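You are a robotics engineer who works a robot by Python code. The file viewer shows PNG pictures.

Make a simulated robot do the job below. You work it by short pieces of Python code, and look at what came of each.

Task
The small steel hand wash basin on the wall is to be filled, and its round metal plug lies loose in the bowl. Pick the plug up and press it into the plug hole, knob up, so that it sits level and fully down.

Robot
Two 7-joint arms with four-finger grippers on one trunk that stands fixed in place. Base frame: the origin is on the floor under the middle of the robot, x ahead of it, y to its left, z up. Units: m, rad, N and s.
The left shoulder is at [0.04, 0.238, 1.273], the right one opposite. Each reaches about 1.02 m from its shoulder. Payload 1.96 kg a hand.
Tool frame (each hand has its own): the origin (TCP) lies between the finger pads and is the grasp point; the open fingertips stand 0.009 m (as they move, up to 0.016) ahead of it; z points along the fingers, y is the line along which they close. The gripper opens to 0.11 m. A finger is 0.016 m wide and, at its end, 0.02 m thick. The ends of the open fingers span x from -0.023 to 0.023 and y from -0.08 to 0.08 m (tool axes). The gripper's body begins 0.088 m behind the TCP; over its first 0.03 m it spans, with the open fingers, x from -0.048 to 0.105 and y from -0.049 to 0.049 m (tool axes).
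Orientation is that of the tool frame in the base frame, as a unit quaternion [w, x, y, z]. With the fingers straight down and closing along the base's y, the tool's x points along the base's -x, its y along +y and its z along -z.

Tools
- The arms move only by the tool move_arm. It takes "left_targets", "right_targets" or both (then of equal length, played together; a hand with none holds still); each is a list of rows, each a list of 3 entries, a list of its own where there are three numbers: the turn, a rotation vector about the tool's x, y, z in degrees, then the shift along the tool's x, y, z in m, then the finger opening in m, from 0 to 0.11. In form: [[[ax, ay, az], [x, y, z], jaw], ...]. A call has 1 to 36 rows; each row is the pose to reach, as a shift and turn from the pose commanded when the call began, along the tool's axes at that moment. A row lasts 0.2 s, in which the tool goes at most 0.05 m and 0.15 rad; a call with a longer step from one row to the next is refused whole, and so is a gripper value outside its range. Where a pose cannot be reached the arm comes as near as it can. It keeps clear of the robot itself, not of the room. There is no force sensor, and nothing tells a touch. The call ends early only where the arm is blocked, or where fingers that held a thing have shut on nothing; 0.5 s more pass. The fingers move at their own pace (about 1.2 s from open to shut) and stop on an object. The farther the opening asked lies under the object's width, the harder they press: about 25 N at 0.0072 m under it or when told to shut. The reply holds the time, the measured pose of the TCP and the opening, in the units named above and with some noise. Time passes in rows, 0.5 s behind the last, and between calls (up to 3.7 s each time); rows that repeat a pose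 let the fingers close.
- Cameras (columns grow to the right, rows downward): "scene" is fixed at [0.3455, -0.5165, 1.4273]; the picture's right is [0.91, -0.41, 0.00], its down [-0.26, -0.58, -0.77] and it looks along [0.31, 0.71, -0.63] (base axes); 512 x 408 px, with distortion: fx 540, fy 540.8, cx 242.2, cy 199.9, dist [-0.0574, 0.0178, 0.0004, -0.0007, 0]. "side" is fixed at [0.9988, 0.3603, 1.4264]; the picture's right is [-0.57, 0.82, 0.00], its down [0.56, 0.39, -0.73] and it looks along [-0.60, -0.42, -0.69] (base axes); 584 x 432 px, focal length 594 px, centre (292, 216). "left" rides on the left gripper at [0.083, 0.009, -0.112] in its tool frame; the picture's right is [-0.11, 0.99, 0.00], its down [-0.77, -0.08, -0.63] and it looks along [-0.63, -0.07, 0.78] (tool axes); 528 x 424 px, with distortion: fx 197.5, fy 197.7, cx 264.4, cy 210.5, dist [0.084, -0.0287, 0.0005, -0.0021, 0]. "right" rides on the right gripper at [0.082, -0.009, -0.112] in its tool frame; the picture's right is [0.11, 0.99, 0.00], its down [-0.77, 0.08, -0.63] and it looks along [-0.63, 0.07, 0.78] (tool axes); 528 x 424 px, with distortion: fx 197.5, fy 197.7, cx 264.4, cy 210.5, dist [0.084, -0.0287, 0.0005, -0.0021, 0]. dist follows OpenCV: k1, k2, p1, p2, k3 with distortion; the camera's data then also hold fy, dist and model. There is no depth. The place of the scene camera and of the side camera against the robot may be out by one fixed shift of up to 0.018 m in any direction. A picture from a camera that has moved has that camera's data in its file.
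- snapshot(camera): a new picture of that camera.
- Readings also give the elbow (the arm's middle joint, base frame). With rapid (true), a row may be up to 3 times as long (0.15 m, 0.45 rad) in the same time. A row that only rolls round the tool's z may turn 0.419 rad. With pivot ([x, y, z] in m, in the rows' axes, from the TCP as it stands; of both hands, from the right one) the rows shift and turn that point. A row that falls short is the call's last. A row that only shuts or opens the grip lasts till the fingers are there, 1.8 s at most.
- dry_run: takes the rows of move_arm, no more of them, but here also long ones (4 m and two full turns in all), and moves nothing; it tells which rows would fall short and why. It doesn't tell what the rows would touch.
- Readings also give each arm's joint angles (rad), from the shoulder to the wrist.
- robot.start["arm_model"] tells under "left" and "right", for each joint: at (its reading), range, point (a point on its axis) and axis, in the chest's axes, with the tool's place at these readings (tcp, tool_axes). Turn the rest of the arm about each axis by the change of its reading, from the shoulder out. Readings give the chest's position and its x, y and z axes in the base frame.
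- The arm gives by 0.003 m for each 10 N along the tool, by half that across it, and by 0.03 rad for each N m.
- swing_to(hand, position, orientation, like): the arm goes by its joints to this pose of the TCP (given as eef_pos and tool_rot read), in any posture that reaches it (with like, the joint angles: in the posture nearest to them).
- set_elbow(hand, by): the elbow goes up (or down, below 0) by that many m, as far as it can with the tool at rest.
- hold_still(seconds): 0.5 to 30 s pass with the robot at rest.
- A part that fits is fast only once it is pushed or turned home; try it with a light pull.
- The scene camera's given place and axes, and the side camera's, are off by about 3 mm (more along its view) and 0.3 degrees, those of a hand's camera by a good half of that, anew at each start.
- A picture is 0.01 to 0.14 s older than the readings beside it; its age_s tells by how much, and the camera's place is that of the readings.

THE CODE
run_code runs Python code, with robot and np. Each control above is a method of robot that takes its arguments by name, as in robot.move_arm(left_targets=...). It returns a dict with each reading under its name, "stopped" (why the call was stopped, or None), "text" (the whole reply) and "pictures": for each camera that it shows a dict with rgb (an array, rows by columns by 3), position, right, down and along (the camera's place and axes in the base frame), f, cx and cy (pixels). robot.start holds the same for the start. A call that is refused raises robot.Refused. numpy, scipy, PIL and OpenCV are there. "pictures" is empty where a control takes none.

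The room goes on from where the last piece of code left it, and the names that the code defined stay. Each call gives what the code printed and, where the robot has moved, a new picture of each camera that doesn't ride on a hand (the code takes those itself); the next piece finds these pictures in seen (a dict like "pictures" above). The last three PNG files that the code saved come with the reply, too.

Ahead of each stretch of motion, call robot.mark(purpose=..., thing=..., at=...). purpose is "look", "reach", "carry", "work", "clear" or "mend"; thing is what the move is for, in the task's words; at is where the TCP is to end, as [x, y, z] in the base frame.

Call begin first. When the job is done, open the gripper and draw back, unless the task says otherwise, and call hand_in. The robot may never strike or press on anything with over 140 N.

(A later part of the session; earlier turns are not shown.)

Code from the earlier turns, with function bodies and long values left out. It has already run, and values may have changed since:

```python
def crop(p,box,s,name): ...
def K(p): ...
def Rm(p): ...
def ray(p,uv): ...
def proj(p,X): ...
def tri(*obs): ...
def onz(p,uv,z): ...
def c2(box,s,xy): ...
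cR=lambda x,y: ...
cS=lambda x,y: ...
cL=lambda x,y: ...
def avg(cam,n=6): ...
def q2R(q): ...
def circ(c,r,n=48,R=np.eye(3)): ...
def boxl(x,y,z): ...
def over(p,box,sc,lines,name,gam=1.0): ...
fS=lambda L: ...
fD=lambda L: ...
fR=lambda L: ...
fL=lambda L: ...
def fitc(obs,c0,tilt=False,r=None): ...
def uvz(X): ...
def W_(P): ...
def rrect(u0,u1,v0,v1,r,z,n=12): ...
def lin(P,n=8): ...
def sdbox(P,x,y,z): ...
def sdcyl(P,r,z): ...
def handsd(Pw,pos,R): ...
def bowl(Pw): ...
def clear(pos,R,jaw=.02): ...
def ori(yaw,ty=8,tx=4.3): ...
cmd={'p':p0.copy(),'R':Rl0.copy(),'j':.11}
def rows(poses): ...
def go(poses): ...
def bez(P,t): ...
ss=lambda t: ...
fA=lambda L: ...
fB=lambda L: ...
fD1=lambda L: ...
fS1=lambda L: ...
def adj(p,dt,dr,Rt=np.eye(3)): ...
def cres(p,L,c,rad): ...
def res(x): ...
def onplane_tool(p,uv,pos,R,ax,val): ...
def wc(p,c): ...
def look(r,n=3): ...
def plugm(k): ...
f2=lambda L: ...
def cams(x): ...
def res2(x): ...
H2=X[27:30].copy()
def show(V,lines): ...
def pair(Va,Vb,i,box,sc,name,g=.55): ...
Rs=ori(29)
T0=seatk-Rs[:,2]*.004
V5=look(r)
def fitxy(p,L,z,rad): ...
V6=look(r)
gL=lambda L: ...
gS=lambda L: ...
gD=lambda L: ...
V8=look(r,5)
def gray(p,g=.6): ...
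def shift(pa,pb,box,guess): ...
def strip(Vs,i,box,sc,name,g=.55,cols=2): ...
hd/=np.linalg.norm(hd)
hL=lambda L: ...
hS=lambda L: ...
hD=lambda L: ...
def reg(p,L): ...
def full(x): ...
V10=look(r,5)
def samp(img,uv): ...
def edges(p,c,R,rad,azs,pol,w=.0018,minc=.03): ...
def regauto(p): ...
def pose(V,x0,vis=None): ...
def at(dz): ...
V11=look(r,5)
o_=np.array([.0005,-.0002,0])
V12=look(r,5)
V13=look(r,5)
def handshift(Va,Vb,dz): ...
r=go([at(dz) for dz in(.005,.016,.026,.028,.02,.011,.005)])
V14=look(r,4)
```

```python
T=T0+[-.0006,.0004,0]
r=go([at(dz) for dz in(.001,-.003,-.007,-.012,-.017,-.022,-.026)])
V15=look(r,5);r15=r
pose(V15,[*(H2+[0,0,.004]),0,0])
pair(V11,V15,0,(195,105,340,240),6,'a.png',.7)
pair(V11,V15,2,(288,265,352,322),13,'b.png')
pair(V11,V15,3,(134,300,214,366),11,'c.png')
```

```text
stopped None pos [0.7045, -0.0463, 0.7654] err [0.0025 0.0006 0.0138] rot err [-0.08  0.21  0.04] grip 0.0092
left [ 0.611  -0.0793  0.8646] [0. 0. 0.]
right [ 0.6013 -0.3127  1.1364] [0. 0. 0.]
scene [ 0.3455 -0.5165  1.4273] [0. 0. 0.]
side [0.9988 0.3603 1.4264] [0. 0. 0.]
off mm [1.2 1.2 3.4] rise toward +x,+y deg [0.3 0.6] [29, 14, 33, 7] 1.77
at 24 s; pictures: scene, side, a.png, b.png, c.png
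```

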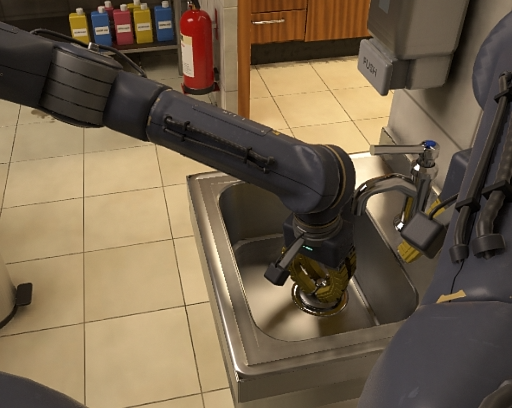

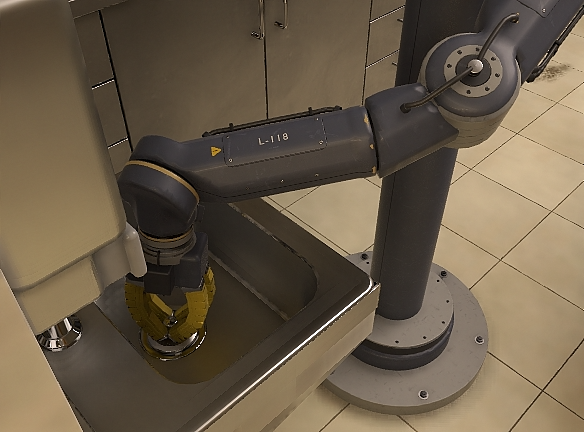

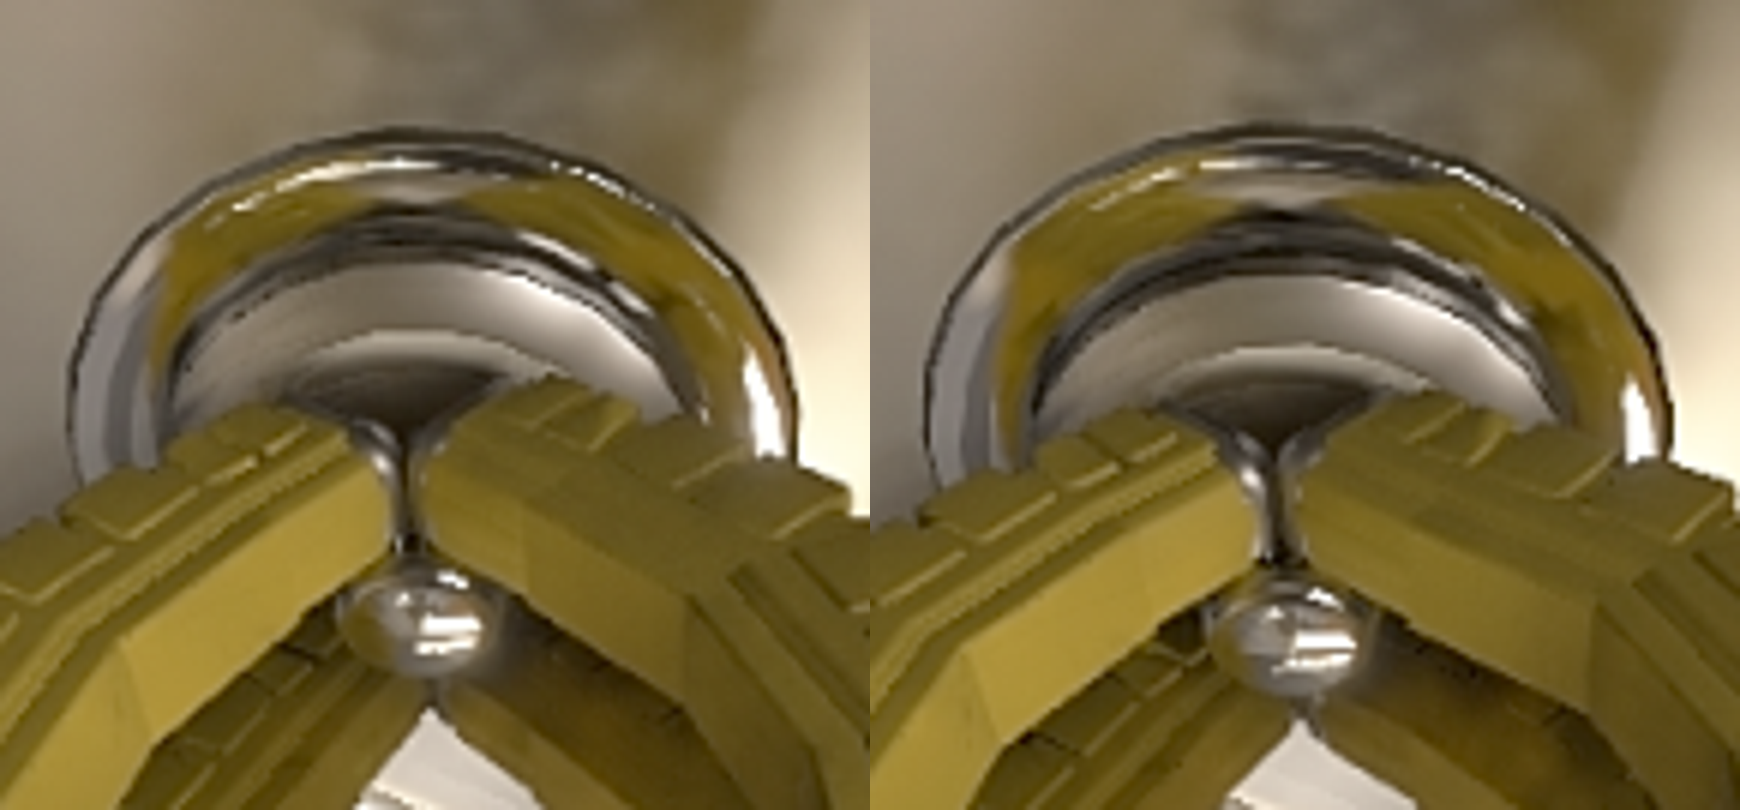

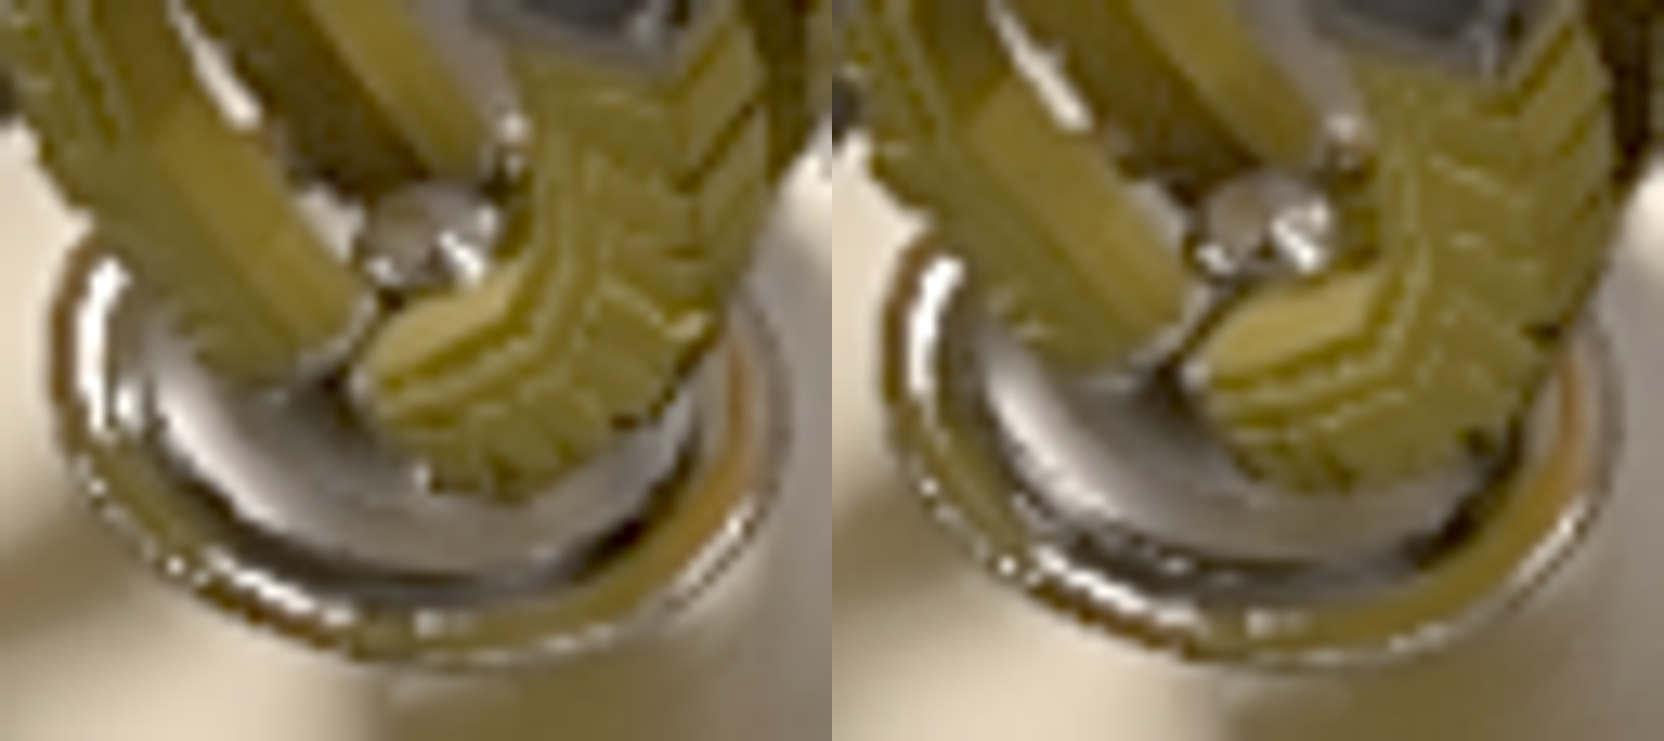

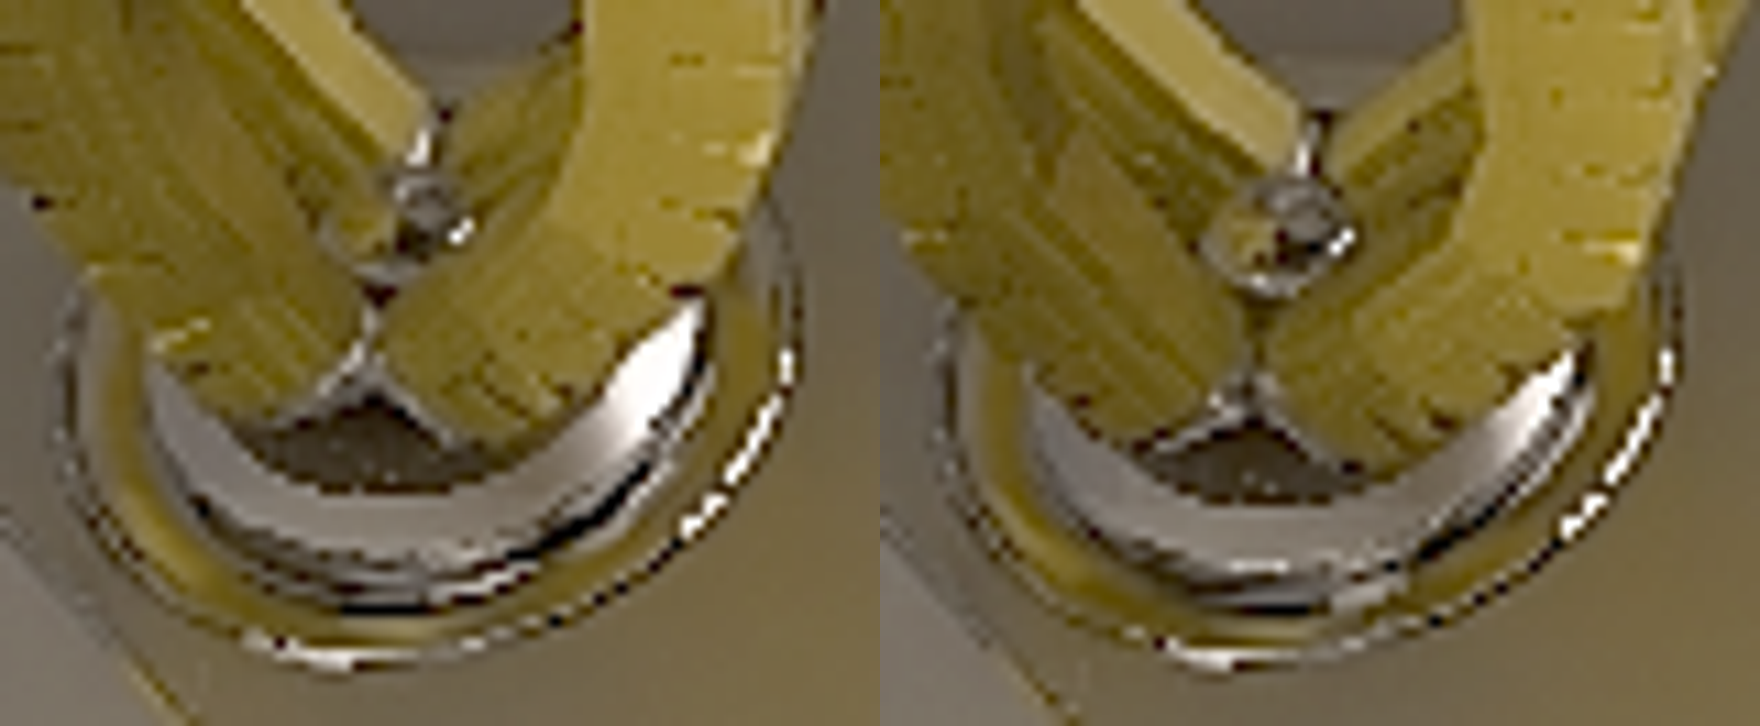

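```python
T=T0+[.0015,.0011,0]
robot.mark(purpose='work',thing='plug (light pull to check it)',at=at(-.002)[0].tolist())
r=go([at(dz) for dz in(-.02,-.013,-.008,-.004,-.0022)])
V16=look(r,5);r16=r
pose(V16,[*(H2+[0.001,0.001,.004]),0,0])
pair(V15,V16,0,(195,105,340,240),6,'a.png',.7)
pair(V15,V16,2,(288,265,352,322),13,'b.png')
pair(V15,V16,3,(134,300,214,366),11,'c.png')
```

```text
stopped None pos [0.703, -0.0473, 0.7738] err [ 0.0005 -0.0011 -0.0016] rot err [-0.12 -0.05 -0.07] grip 0.003
left [ 0.6097 -0.0802  0.8726] [0. 0. 0.]
right [ 0.6016 -0.312   1.1363] [0. 0. 0.]
scene [ 0.3455 -0.5165  1.4273] [0. 0. 0.]
side [0.9988 0.3603 1.4264] [0. 0. 0.]
off mm [2.  1.1 3.8] rise toward +x,+y deg [1.2 0.5] [27, 18, 36, 16] 1.66
at 26 s; pictures: scene, side, a.png, b.png, c.png
```

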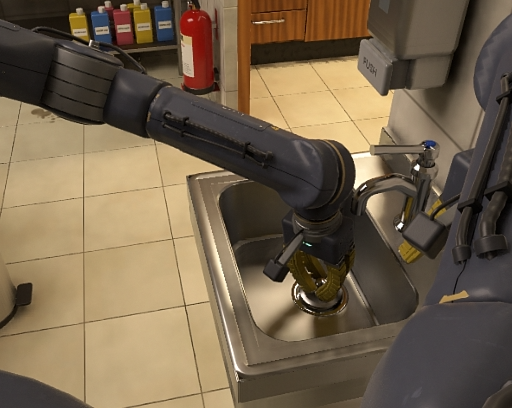

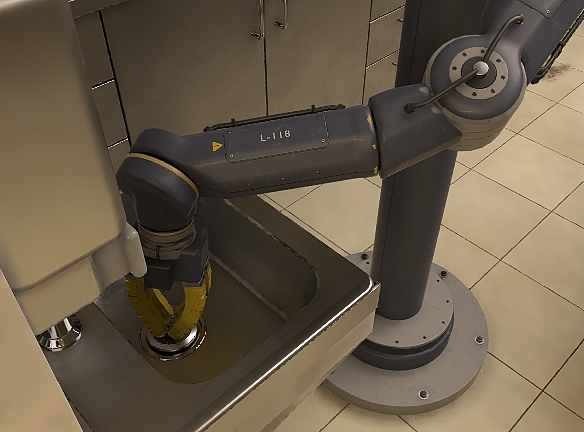

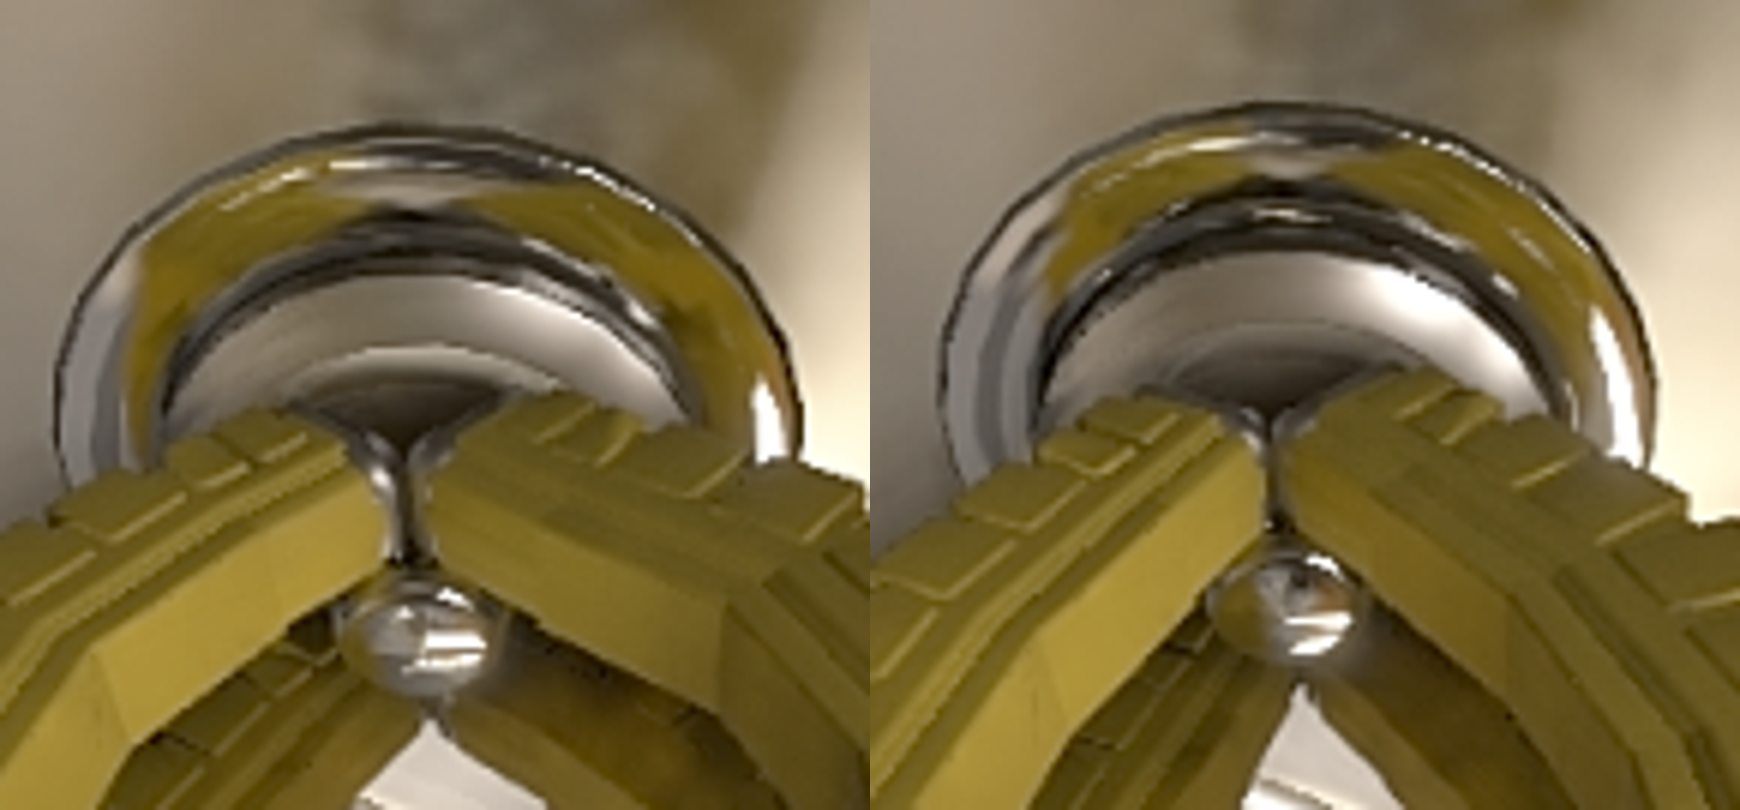

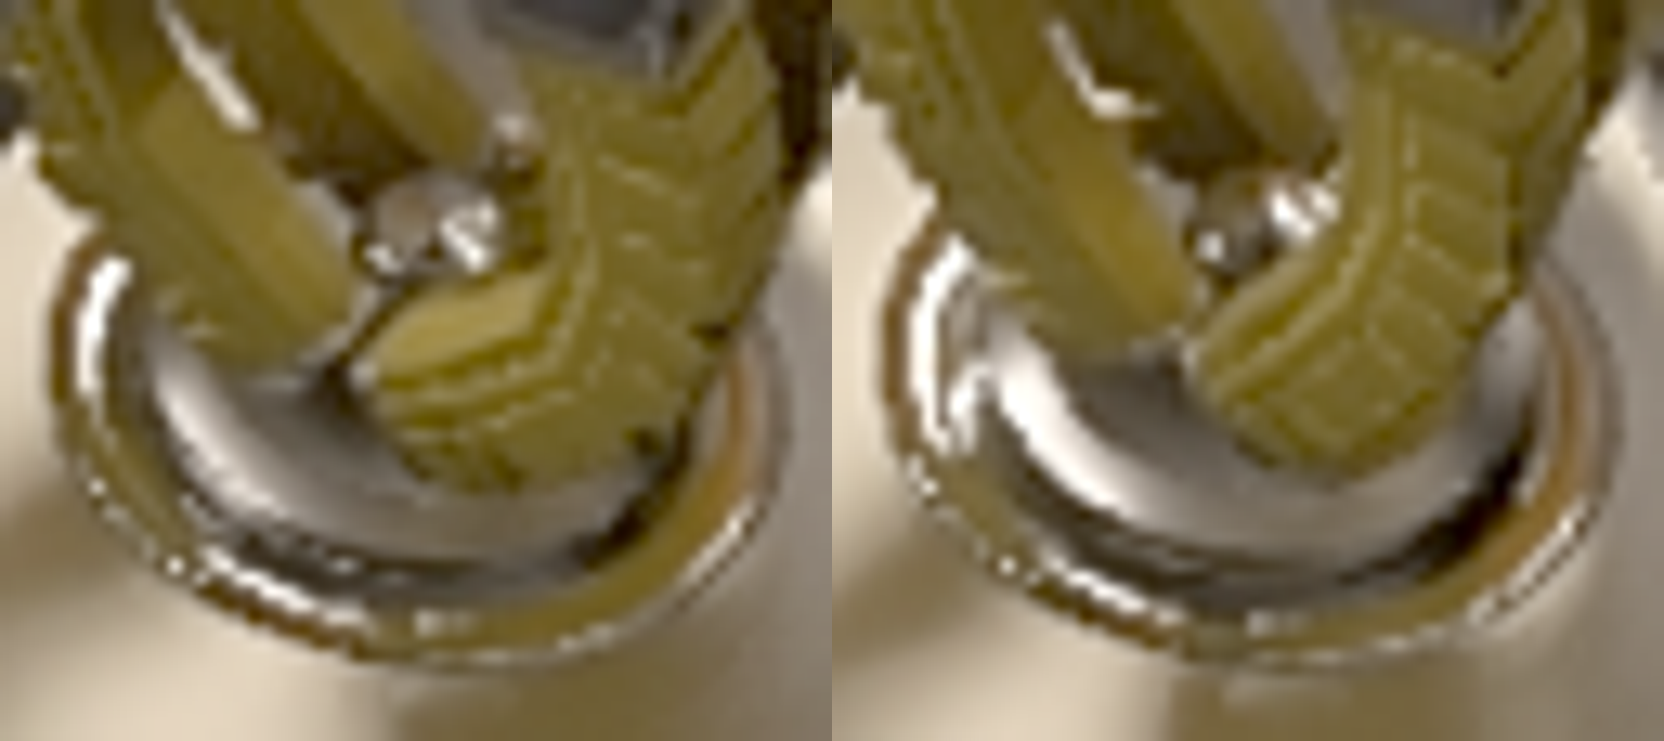

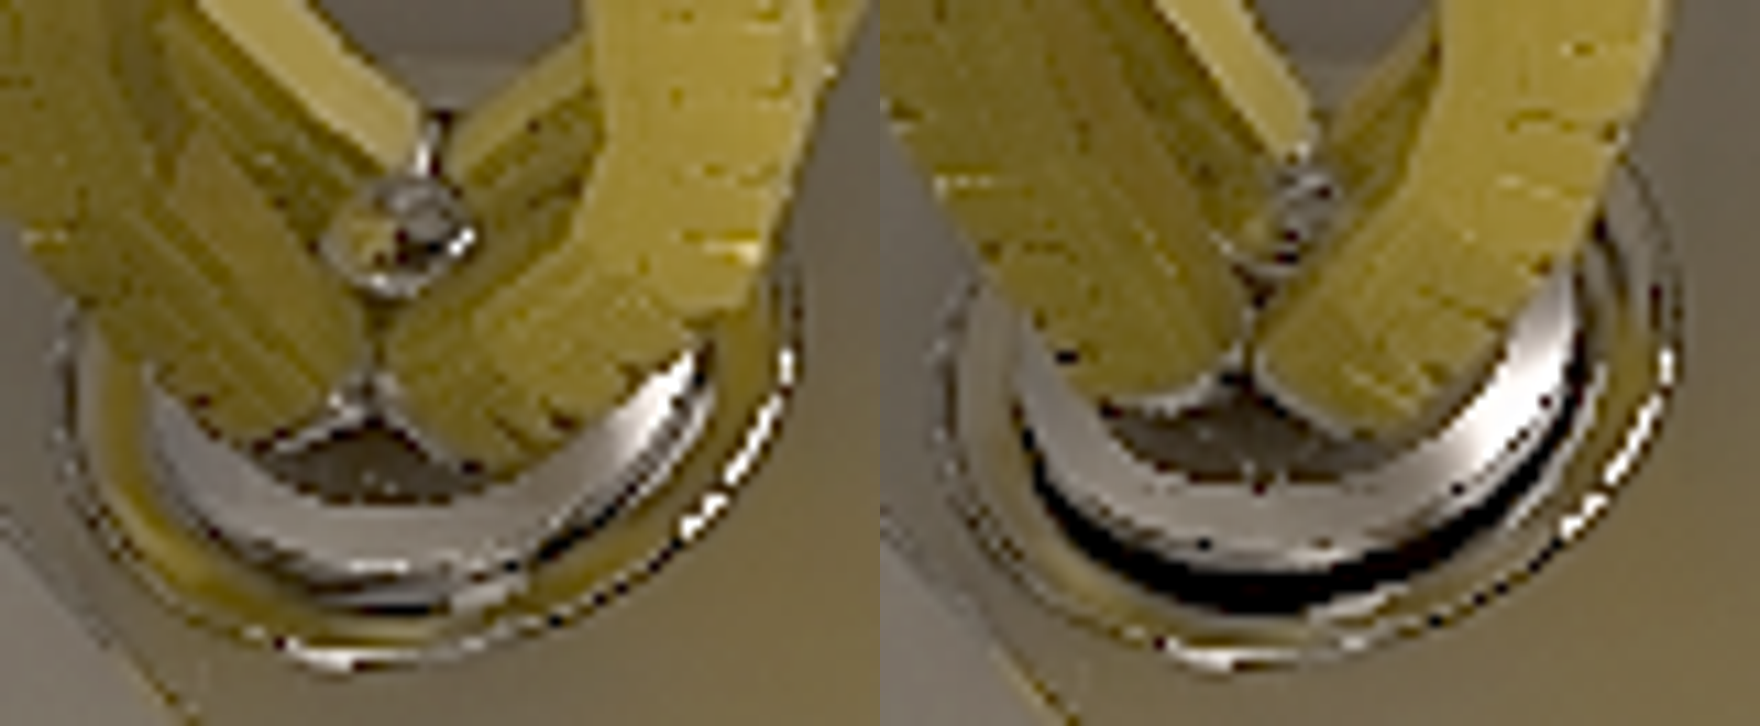

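```python
cmds={'V5':(V5,(0,0,11)),'V14':(V14,(-.4,.2,5)),'V6':(V6,(.9,-.7,-5)),'V8':(V8,(.7,-.5,1.8)),'V10':(V10,(-1.3,-.2,-4)),'V12':(V12,(.1,-.2,-3)),'V13':(V13,(.1,-.2,-1.4)),'V16':(V16,(1.5,1.1,-2.2))}
def hs2(Va,Vb,dz):
    J=[];y=[];Pn=T0+[0,0,.005]
    for i,box,P3 in[(2,(298,225,348,258),Pn-Rs[:,2]*.125+Rs[:,0]*.028),(2,(258,250,292,284),Pn-Rs[:,2]*.12+Rs[:,0]*.09),(3,(148,245,205,280),Pn-Rs[:,2]*.125-Rs[:,0]*.04)]:
        Ji=np.array([(proj(Vb[i],P3+e*.001)-proj(Vb[i],P3))[0] for e in np.eye(3)]).T
        J.append(Ji);y.append(shift(Va[i],Vb[i],box,Ji@[0,0,dz]+1e-3))
    return np.linalg.lstsq(np.vstack(J),np.concatenate(y),rcond=None)[0]
for k,(V,c) in cmds.items():
    d=hs2(V14,V,max(c[2],-2.5)-5)+cmds['V14'][1]
    Lq=dict(V14[0]);Lq['rgb']=V[0]['rgb'];Lq['position']=V14[0]['position']+(d-cmds['V14'][1])/1000
    print(k,'cmd',c,'actual',d.round(2),'lag',(d-c).round(2))
```

```text
V5 cmd (0, 0, 11) actual [ 0.53  0.31 10.39] lag [ 0.53  0.31 -0.61]
V14 cmd (-0.4, 0.2, 5) actual [-0.4  0.2  5. ] lag [ 0. -0. -0.]
V6 cmd (0.9, -0.7, -5) actual [ 2.21 -0.11 -1.87] lag [1.31 0.59 3.13]
V8 cmd (0.7, -0.5, 1.8) actual [ 1.02 -0.38  0.49] lag [ 0.32  0.12 -1.31]
V10 cmd (-1.3, -0.2, -4) actual [ 0.41 -0.07 -2.51] lag [1.71 0.13 1.49]
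V12 cmd (0.1, -0.2, -3) actual [ 1.03 -0.2  -3.7 ] lag [ 0.93 -0.   -0.7 ]
V13 cmd (0.1, -0.2, -1.4) actual [ 0.45 -0.34 -2.53] lag [ 0.35 -0.14 -1.13]
V16 cmd (1.5, 1.1, -2.2) actual [ 2.09  0.94 -2.8 ] lag [ 0.59 -0.16 -0.6 ]
at 26 s; pictures: none, as the robot has not moved
```

```python
up=[at(dz) for dz in(.004,.014,.023)]
T=T0+[-.0012,-.0004,0]
robot.mark(purpose='mend',thing='plug into the plug hole',at=at(0)[0].tolist())
dn=[at(dz) for dz in(.024,.016,.008,.003,-.0003)]
r=go(up+dn+[(dn[-1][0],Rs,.026)])
V17=look(r,5);r17=r
pose(V17,[*(H2+[0,0,.004]),0,0])
pair(V11,V17,0,(195,105,340,240),6,'a.png',.7)
pair(V11,V17,2,(288,265,352,322),13,'b.png')
pair(V11,V17,3,(134,300,214,366),11,'c.png')
```

```text
stopped None pos [0.6995, -0.0495, 0.7758] err [-0.0003 -0.0018 -0.0015] rot err [-0.04  0.09 -0.07] grip 0.0277
left [ 0.6083 -0.0819  0.875 ] [0. 0. 0.]
right [ 0.6016 -0.312   1.1363] [0. 0. 0.]
scene [ 0.3455 -0.5165  1.4273] [0. 0. 0.]
side [0.9988 0.3603 1.4264] [0. 0. 0.]
off mm [ 1.  -0.5  4.2] rise toward +x,+y deg [ 3.4 -2.3] [26, 28, 29, 11] 1.63
at 28 s; pictures: scene, side, a.png, b.png, c.png
```

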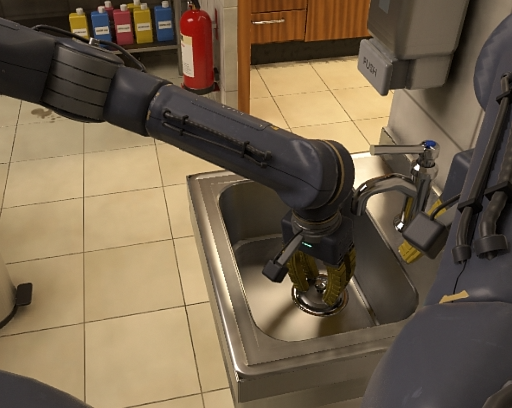

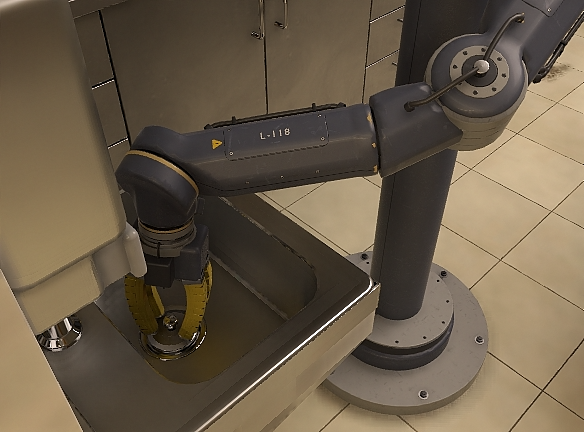

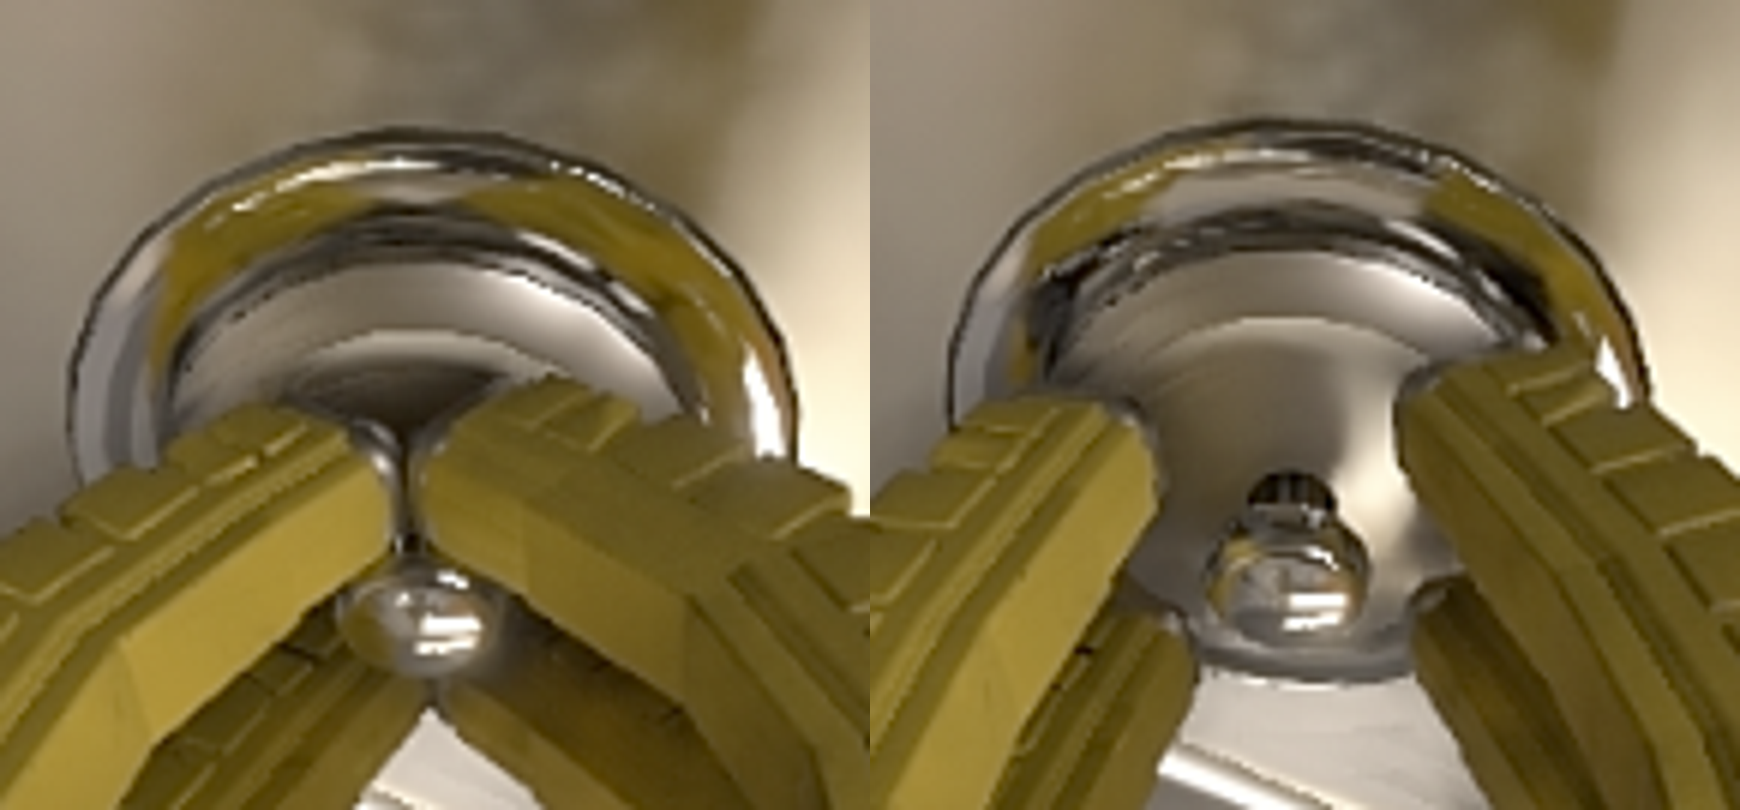

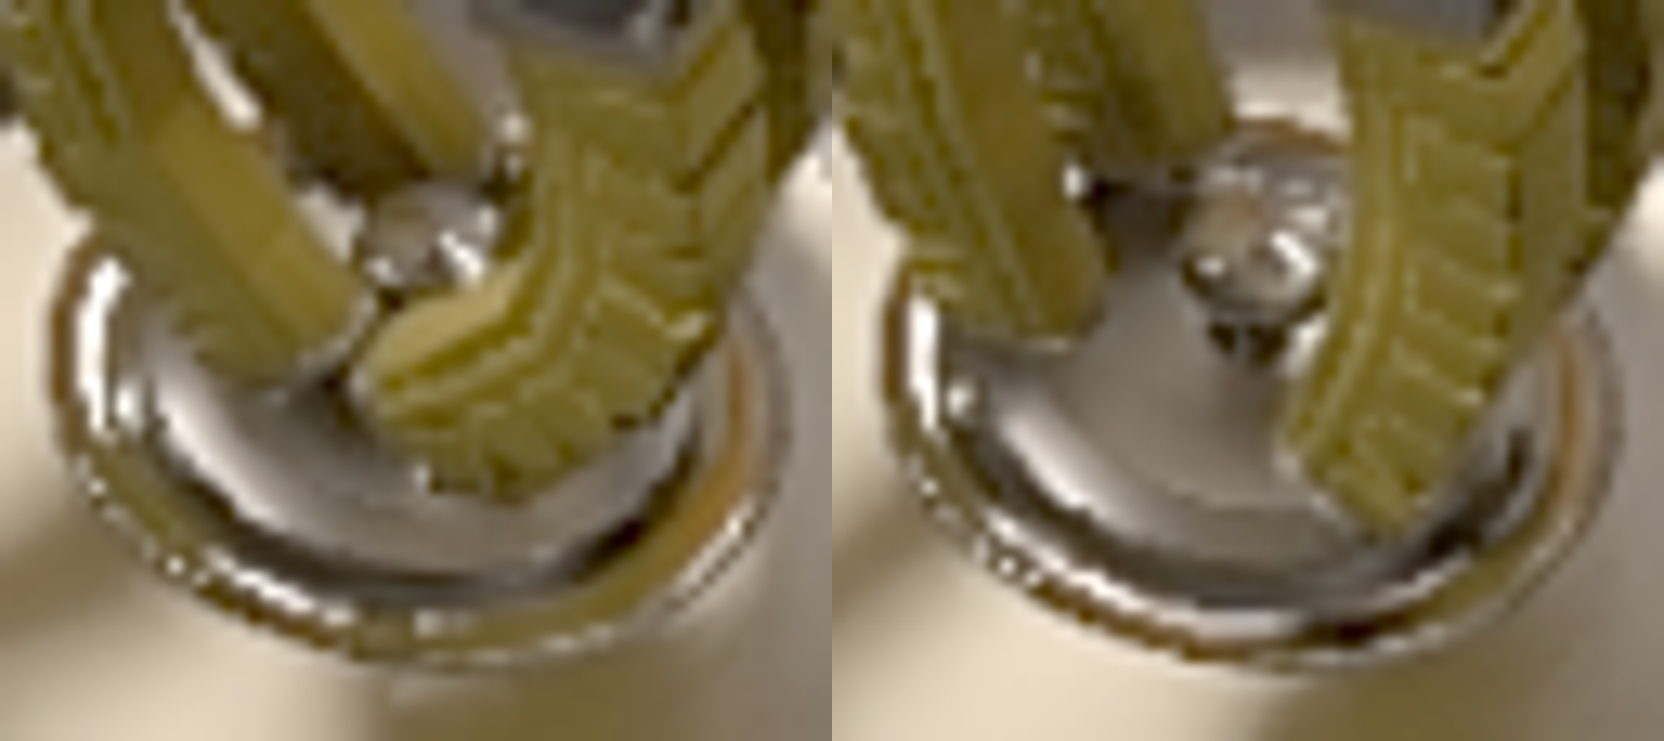

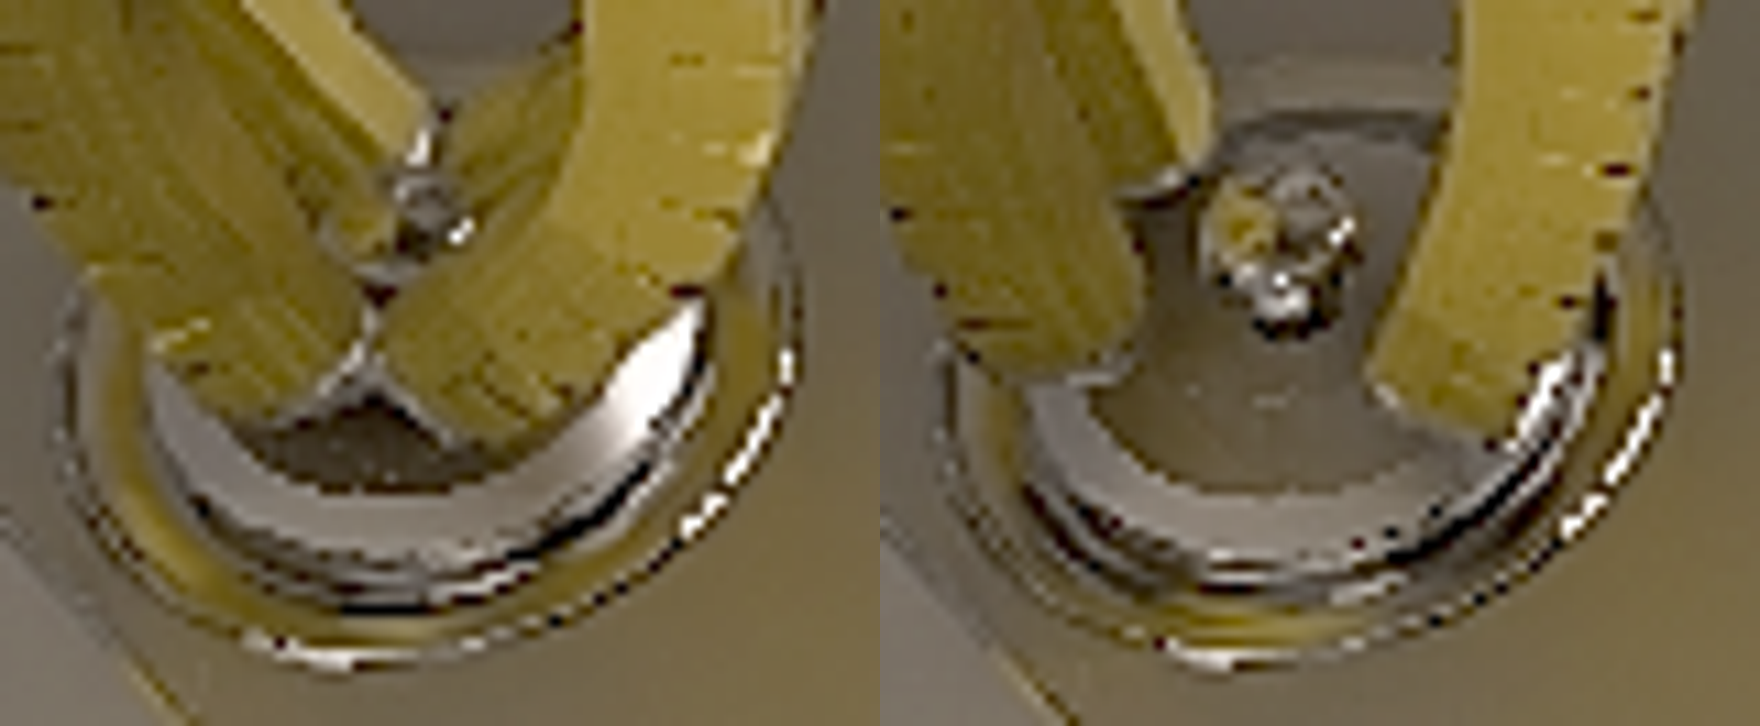

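```python
L17=regauto(V17[0])
k17=tri((L17,gL([(1287,577)])[0]),(V17[2],gS([(1262,250)])[0]),(V17[3],gD([(1280,238)])[0]));print(k17,(k17[0]-H2).round(4))
kk=np.array([H2[0]+.0002,H2[1]-.0003,.7742]);assert np.linalg.norm(k17[0]-kk)<.002
C0=kk-Rs@np.array([-.0155,0,.017])
st=cmd['p'].copy();top=C0+[0,0,.013]
robot.mark(purpose='reach',thing="plug's knob",at=C0.tolist())
path=[(bez([st,st-Rs[:,2]*.022,top],t),Rs,j) for t,j in[(.15,.026),(.45,.026),(.8,.026),(1,.02)]]+[(top,Rs,0.)]
for a in path: print(a[0].round(4),(Rs.T@(kk-a[0])).round(4),clear(*a))
print(clear(C0-[0,0,.006],Rs,0))
r=go(path)
V18=look(r,4);show(V18,[kk[None]])
```

```text
(array([ 0.7016, -0.0473,  0.7743]), [0.0008, 0.0007, 0.0007]) [0.     0.     0.0221]
[ 0.6986 -0.0479  0.7834] [-0.0016 -0.0006  0.0096] {'spout': 0.0121, 'lever': 0.0256, 'cam': 0.0219, 'body': 0.0319}
[ 0.6952 -0.0493  0.793 ] [-0.0039 -0.0003  0.0196] {'spout': 0.0123, 'lever': 0.0272, 'cam': 0.0253, 'body': 0.0359}
[ 0.6897 -0.0525  0.8   ] [-0.0093  0.0004  0.0274] {'spout': 0.0137, 'lever': 0.0314, 'cam': 0.028, 'body': 0.0415}
[ 0.6857 -0.0552  0.8018] [-0.0137  0.001   0.0298] {'spout': 0.0157, 'lever': 0.035, 'cam': 0.0257, 'body': 0.0469}
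[ 0.6857 -0.0552  0.8018] [-0.0137  0.001   0.0298] {'spout': 0.0157, 'lever': 0.035, 'cam': 0.0257, 'body': 0.0532}
{'spout': 0.0185, 'lever': 0.038, 'cam': 0.0122, 'body': 0.0513}
stopped None pos [0.6851, -0.0561, 0.8007] err [-0.0006 -0.0009 -0.0011] rot err [ 0.15 -0.21  0.06] grip 0.0
left [ 0.5917 -0.0886  0.8992] [0. 0. 0.]
right [ 0.6016 -0.3121  1.1362] [0. 0. 0.]
scene [ 0.3455 -0.5165  1.4273] [0. 0. 0.]
side [0.9988 0.3603 1.4264] [0. 0. 0.]
at 29 s; pictures: scene, side, a.png, b.png, c.png
```

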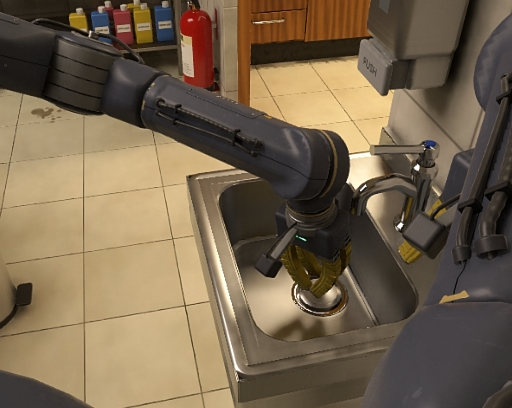

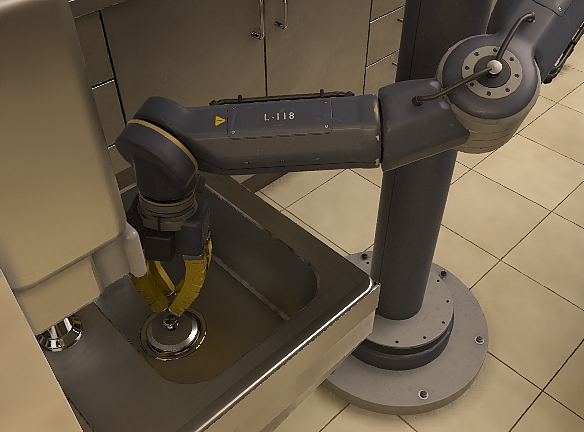

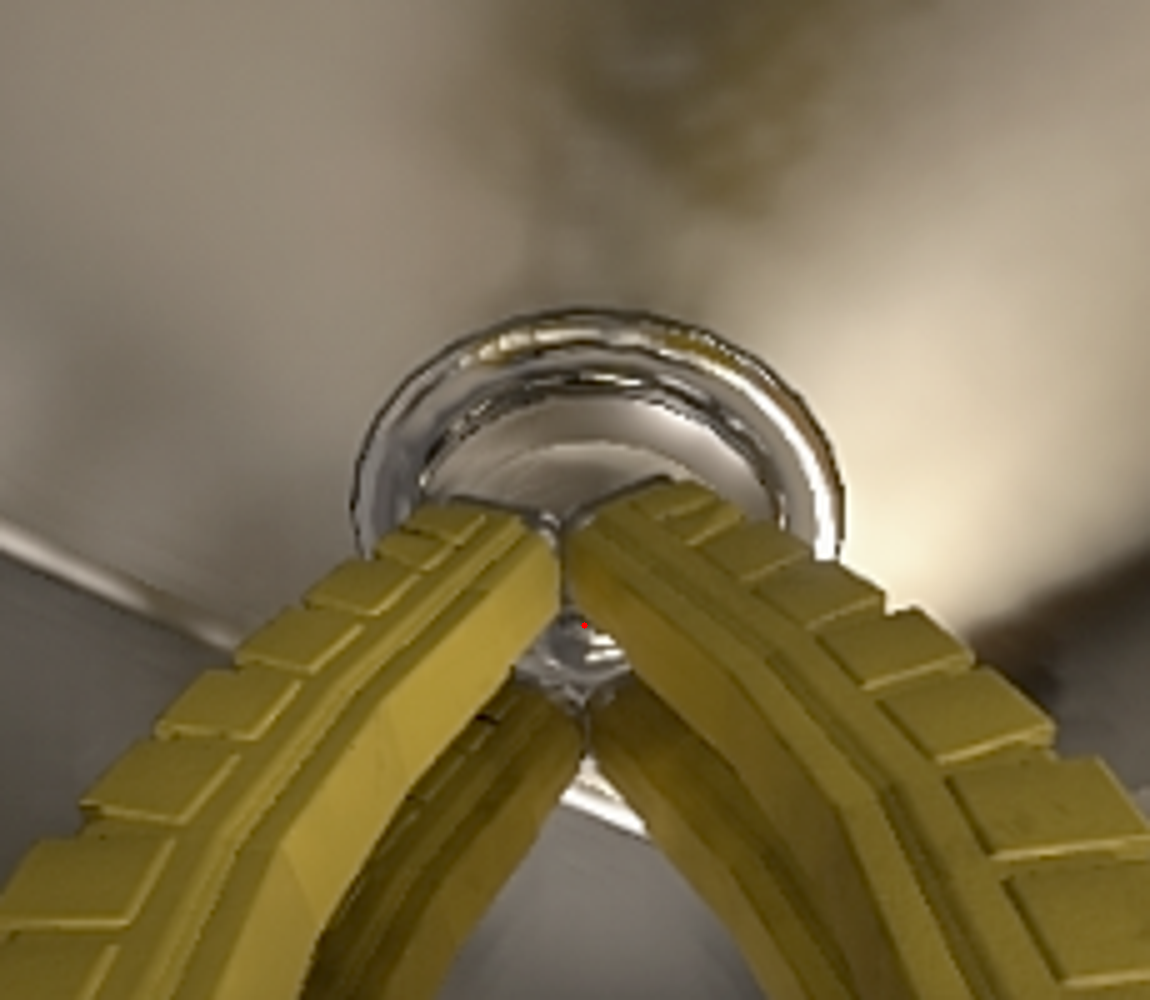

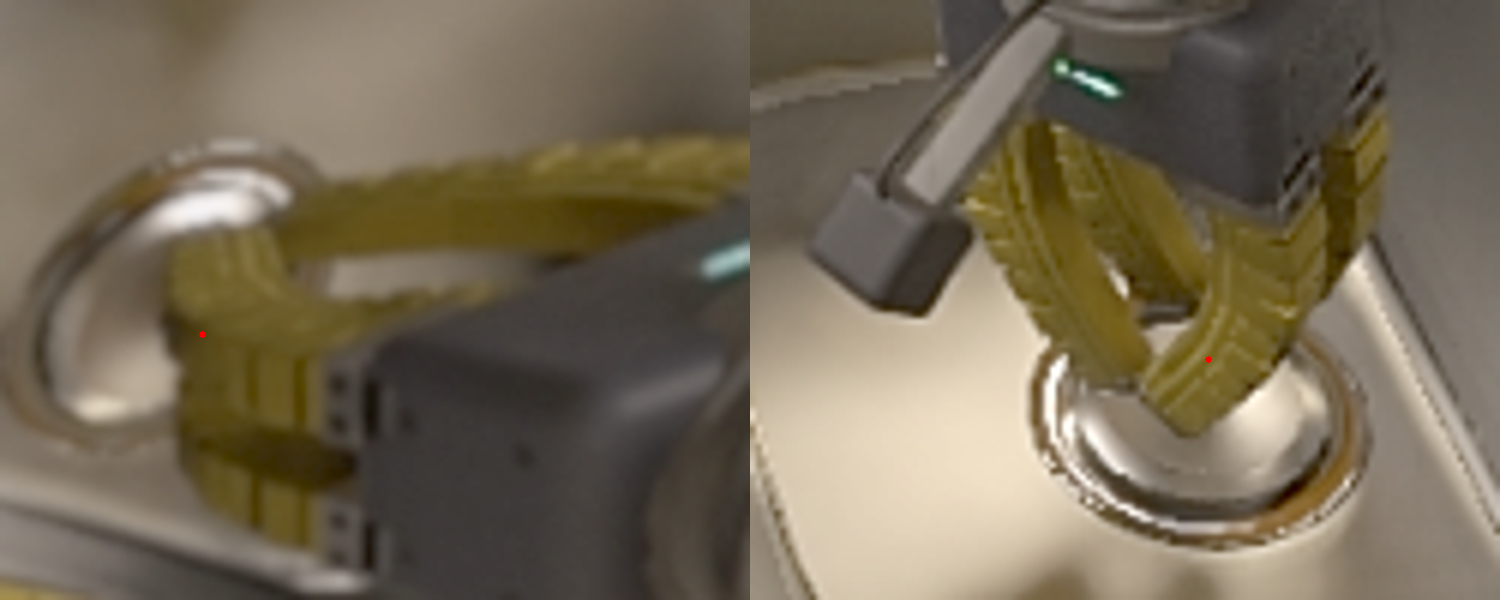

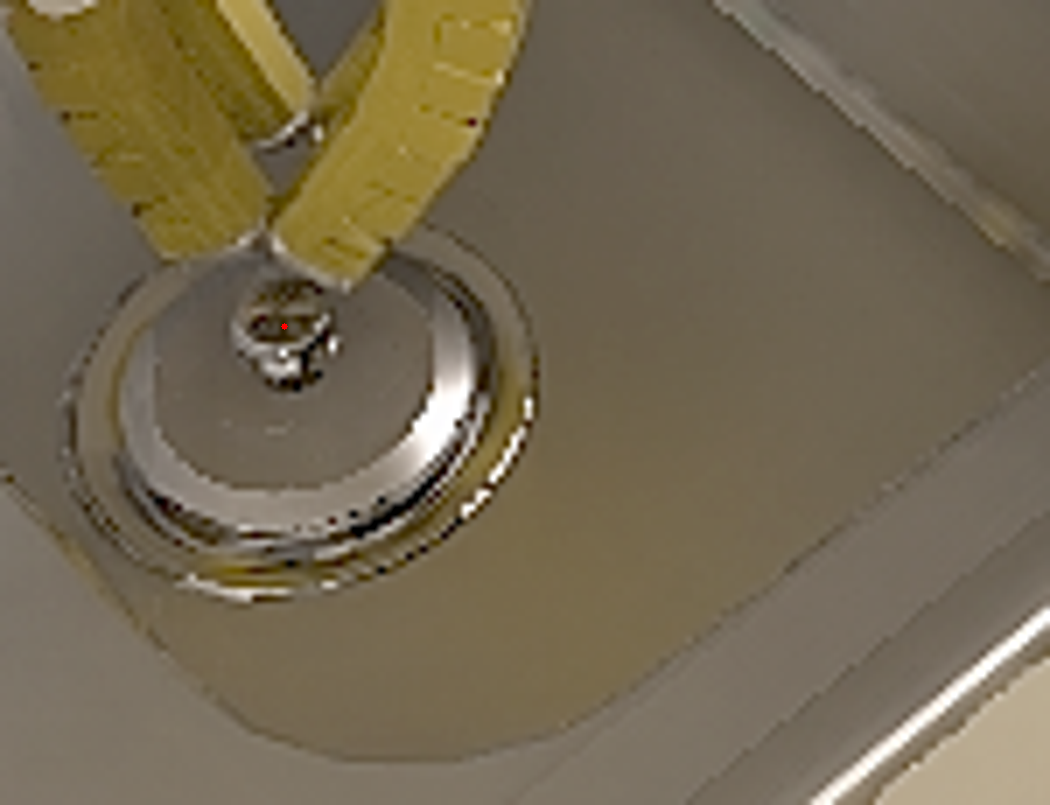

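```python
Cc=C0+[.0003,.0005,0]
def pr(dz): return (Cc+[0,0,dz]+hd*.08*max(0,-dz),Rs,0.)
robot.mark(purpose='work',thing='plug into the plug hole',at=pr(-.004)[0].tolist())
r=go([pr(dz) for dz in(.009,.004,0,-.004,-.008,-.012)])
V19=look(r,4)
pair(V18,V19,0,(195,105,340,240),6,'a.png',.7)
pair(V18,V19,2,(288,265,352,322),13,'b.png')
pair(V18,V19,3,(134,300,214,366),11,'c.png')
```

```text
stopped None pos [0.6875, -0.0545, 0.7828] err [0.0005 0.0002 0.006 ] rot err [ 0.21 -0.43 -0.05] grip 0.0036
left [ 0.5932 -0.0895  0.8804] [0. 0. 0.]
right [ 0.6011 -0.3119  1.1366] [0. 0. 0.]
scene [ 0.3455 -0.5165  1.4273] [0. 0. 0.]
side [0.9988 0.3603 1.4264] [0. 0. 0.]
at 31 s; pictures: scene, side, a.png, b.png, c.png
```

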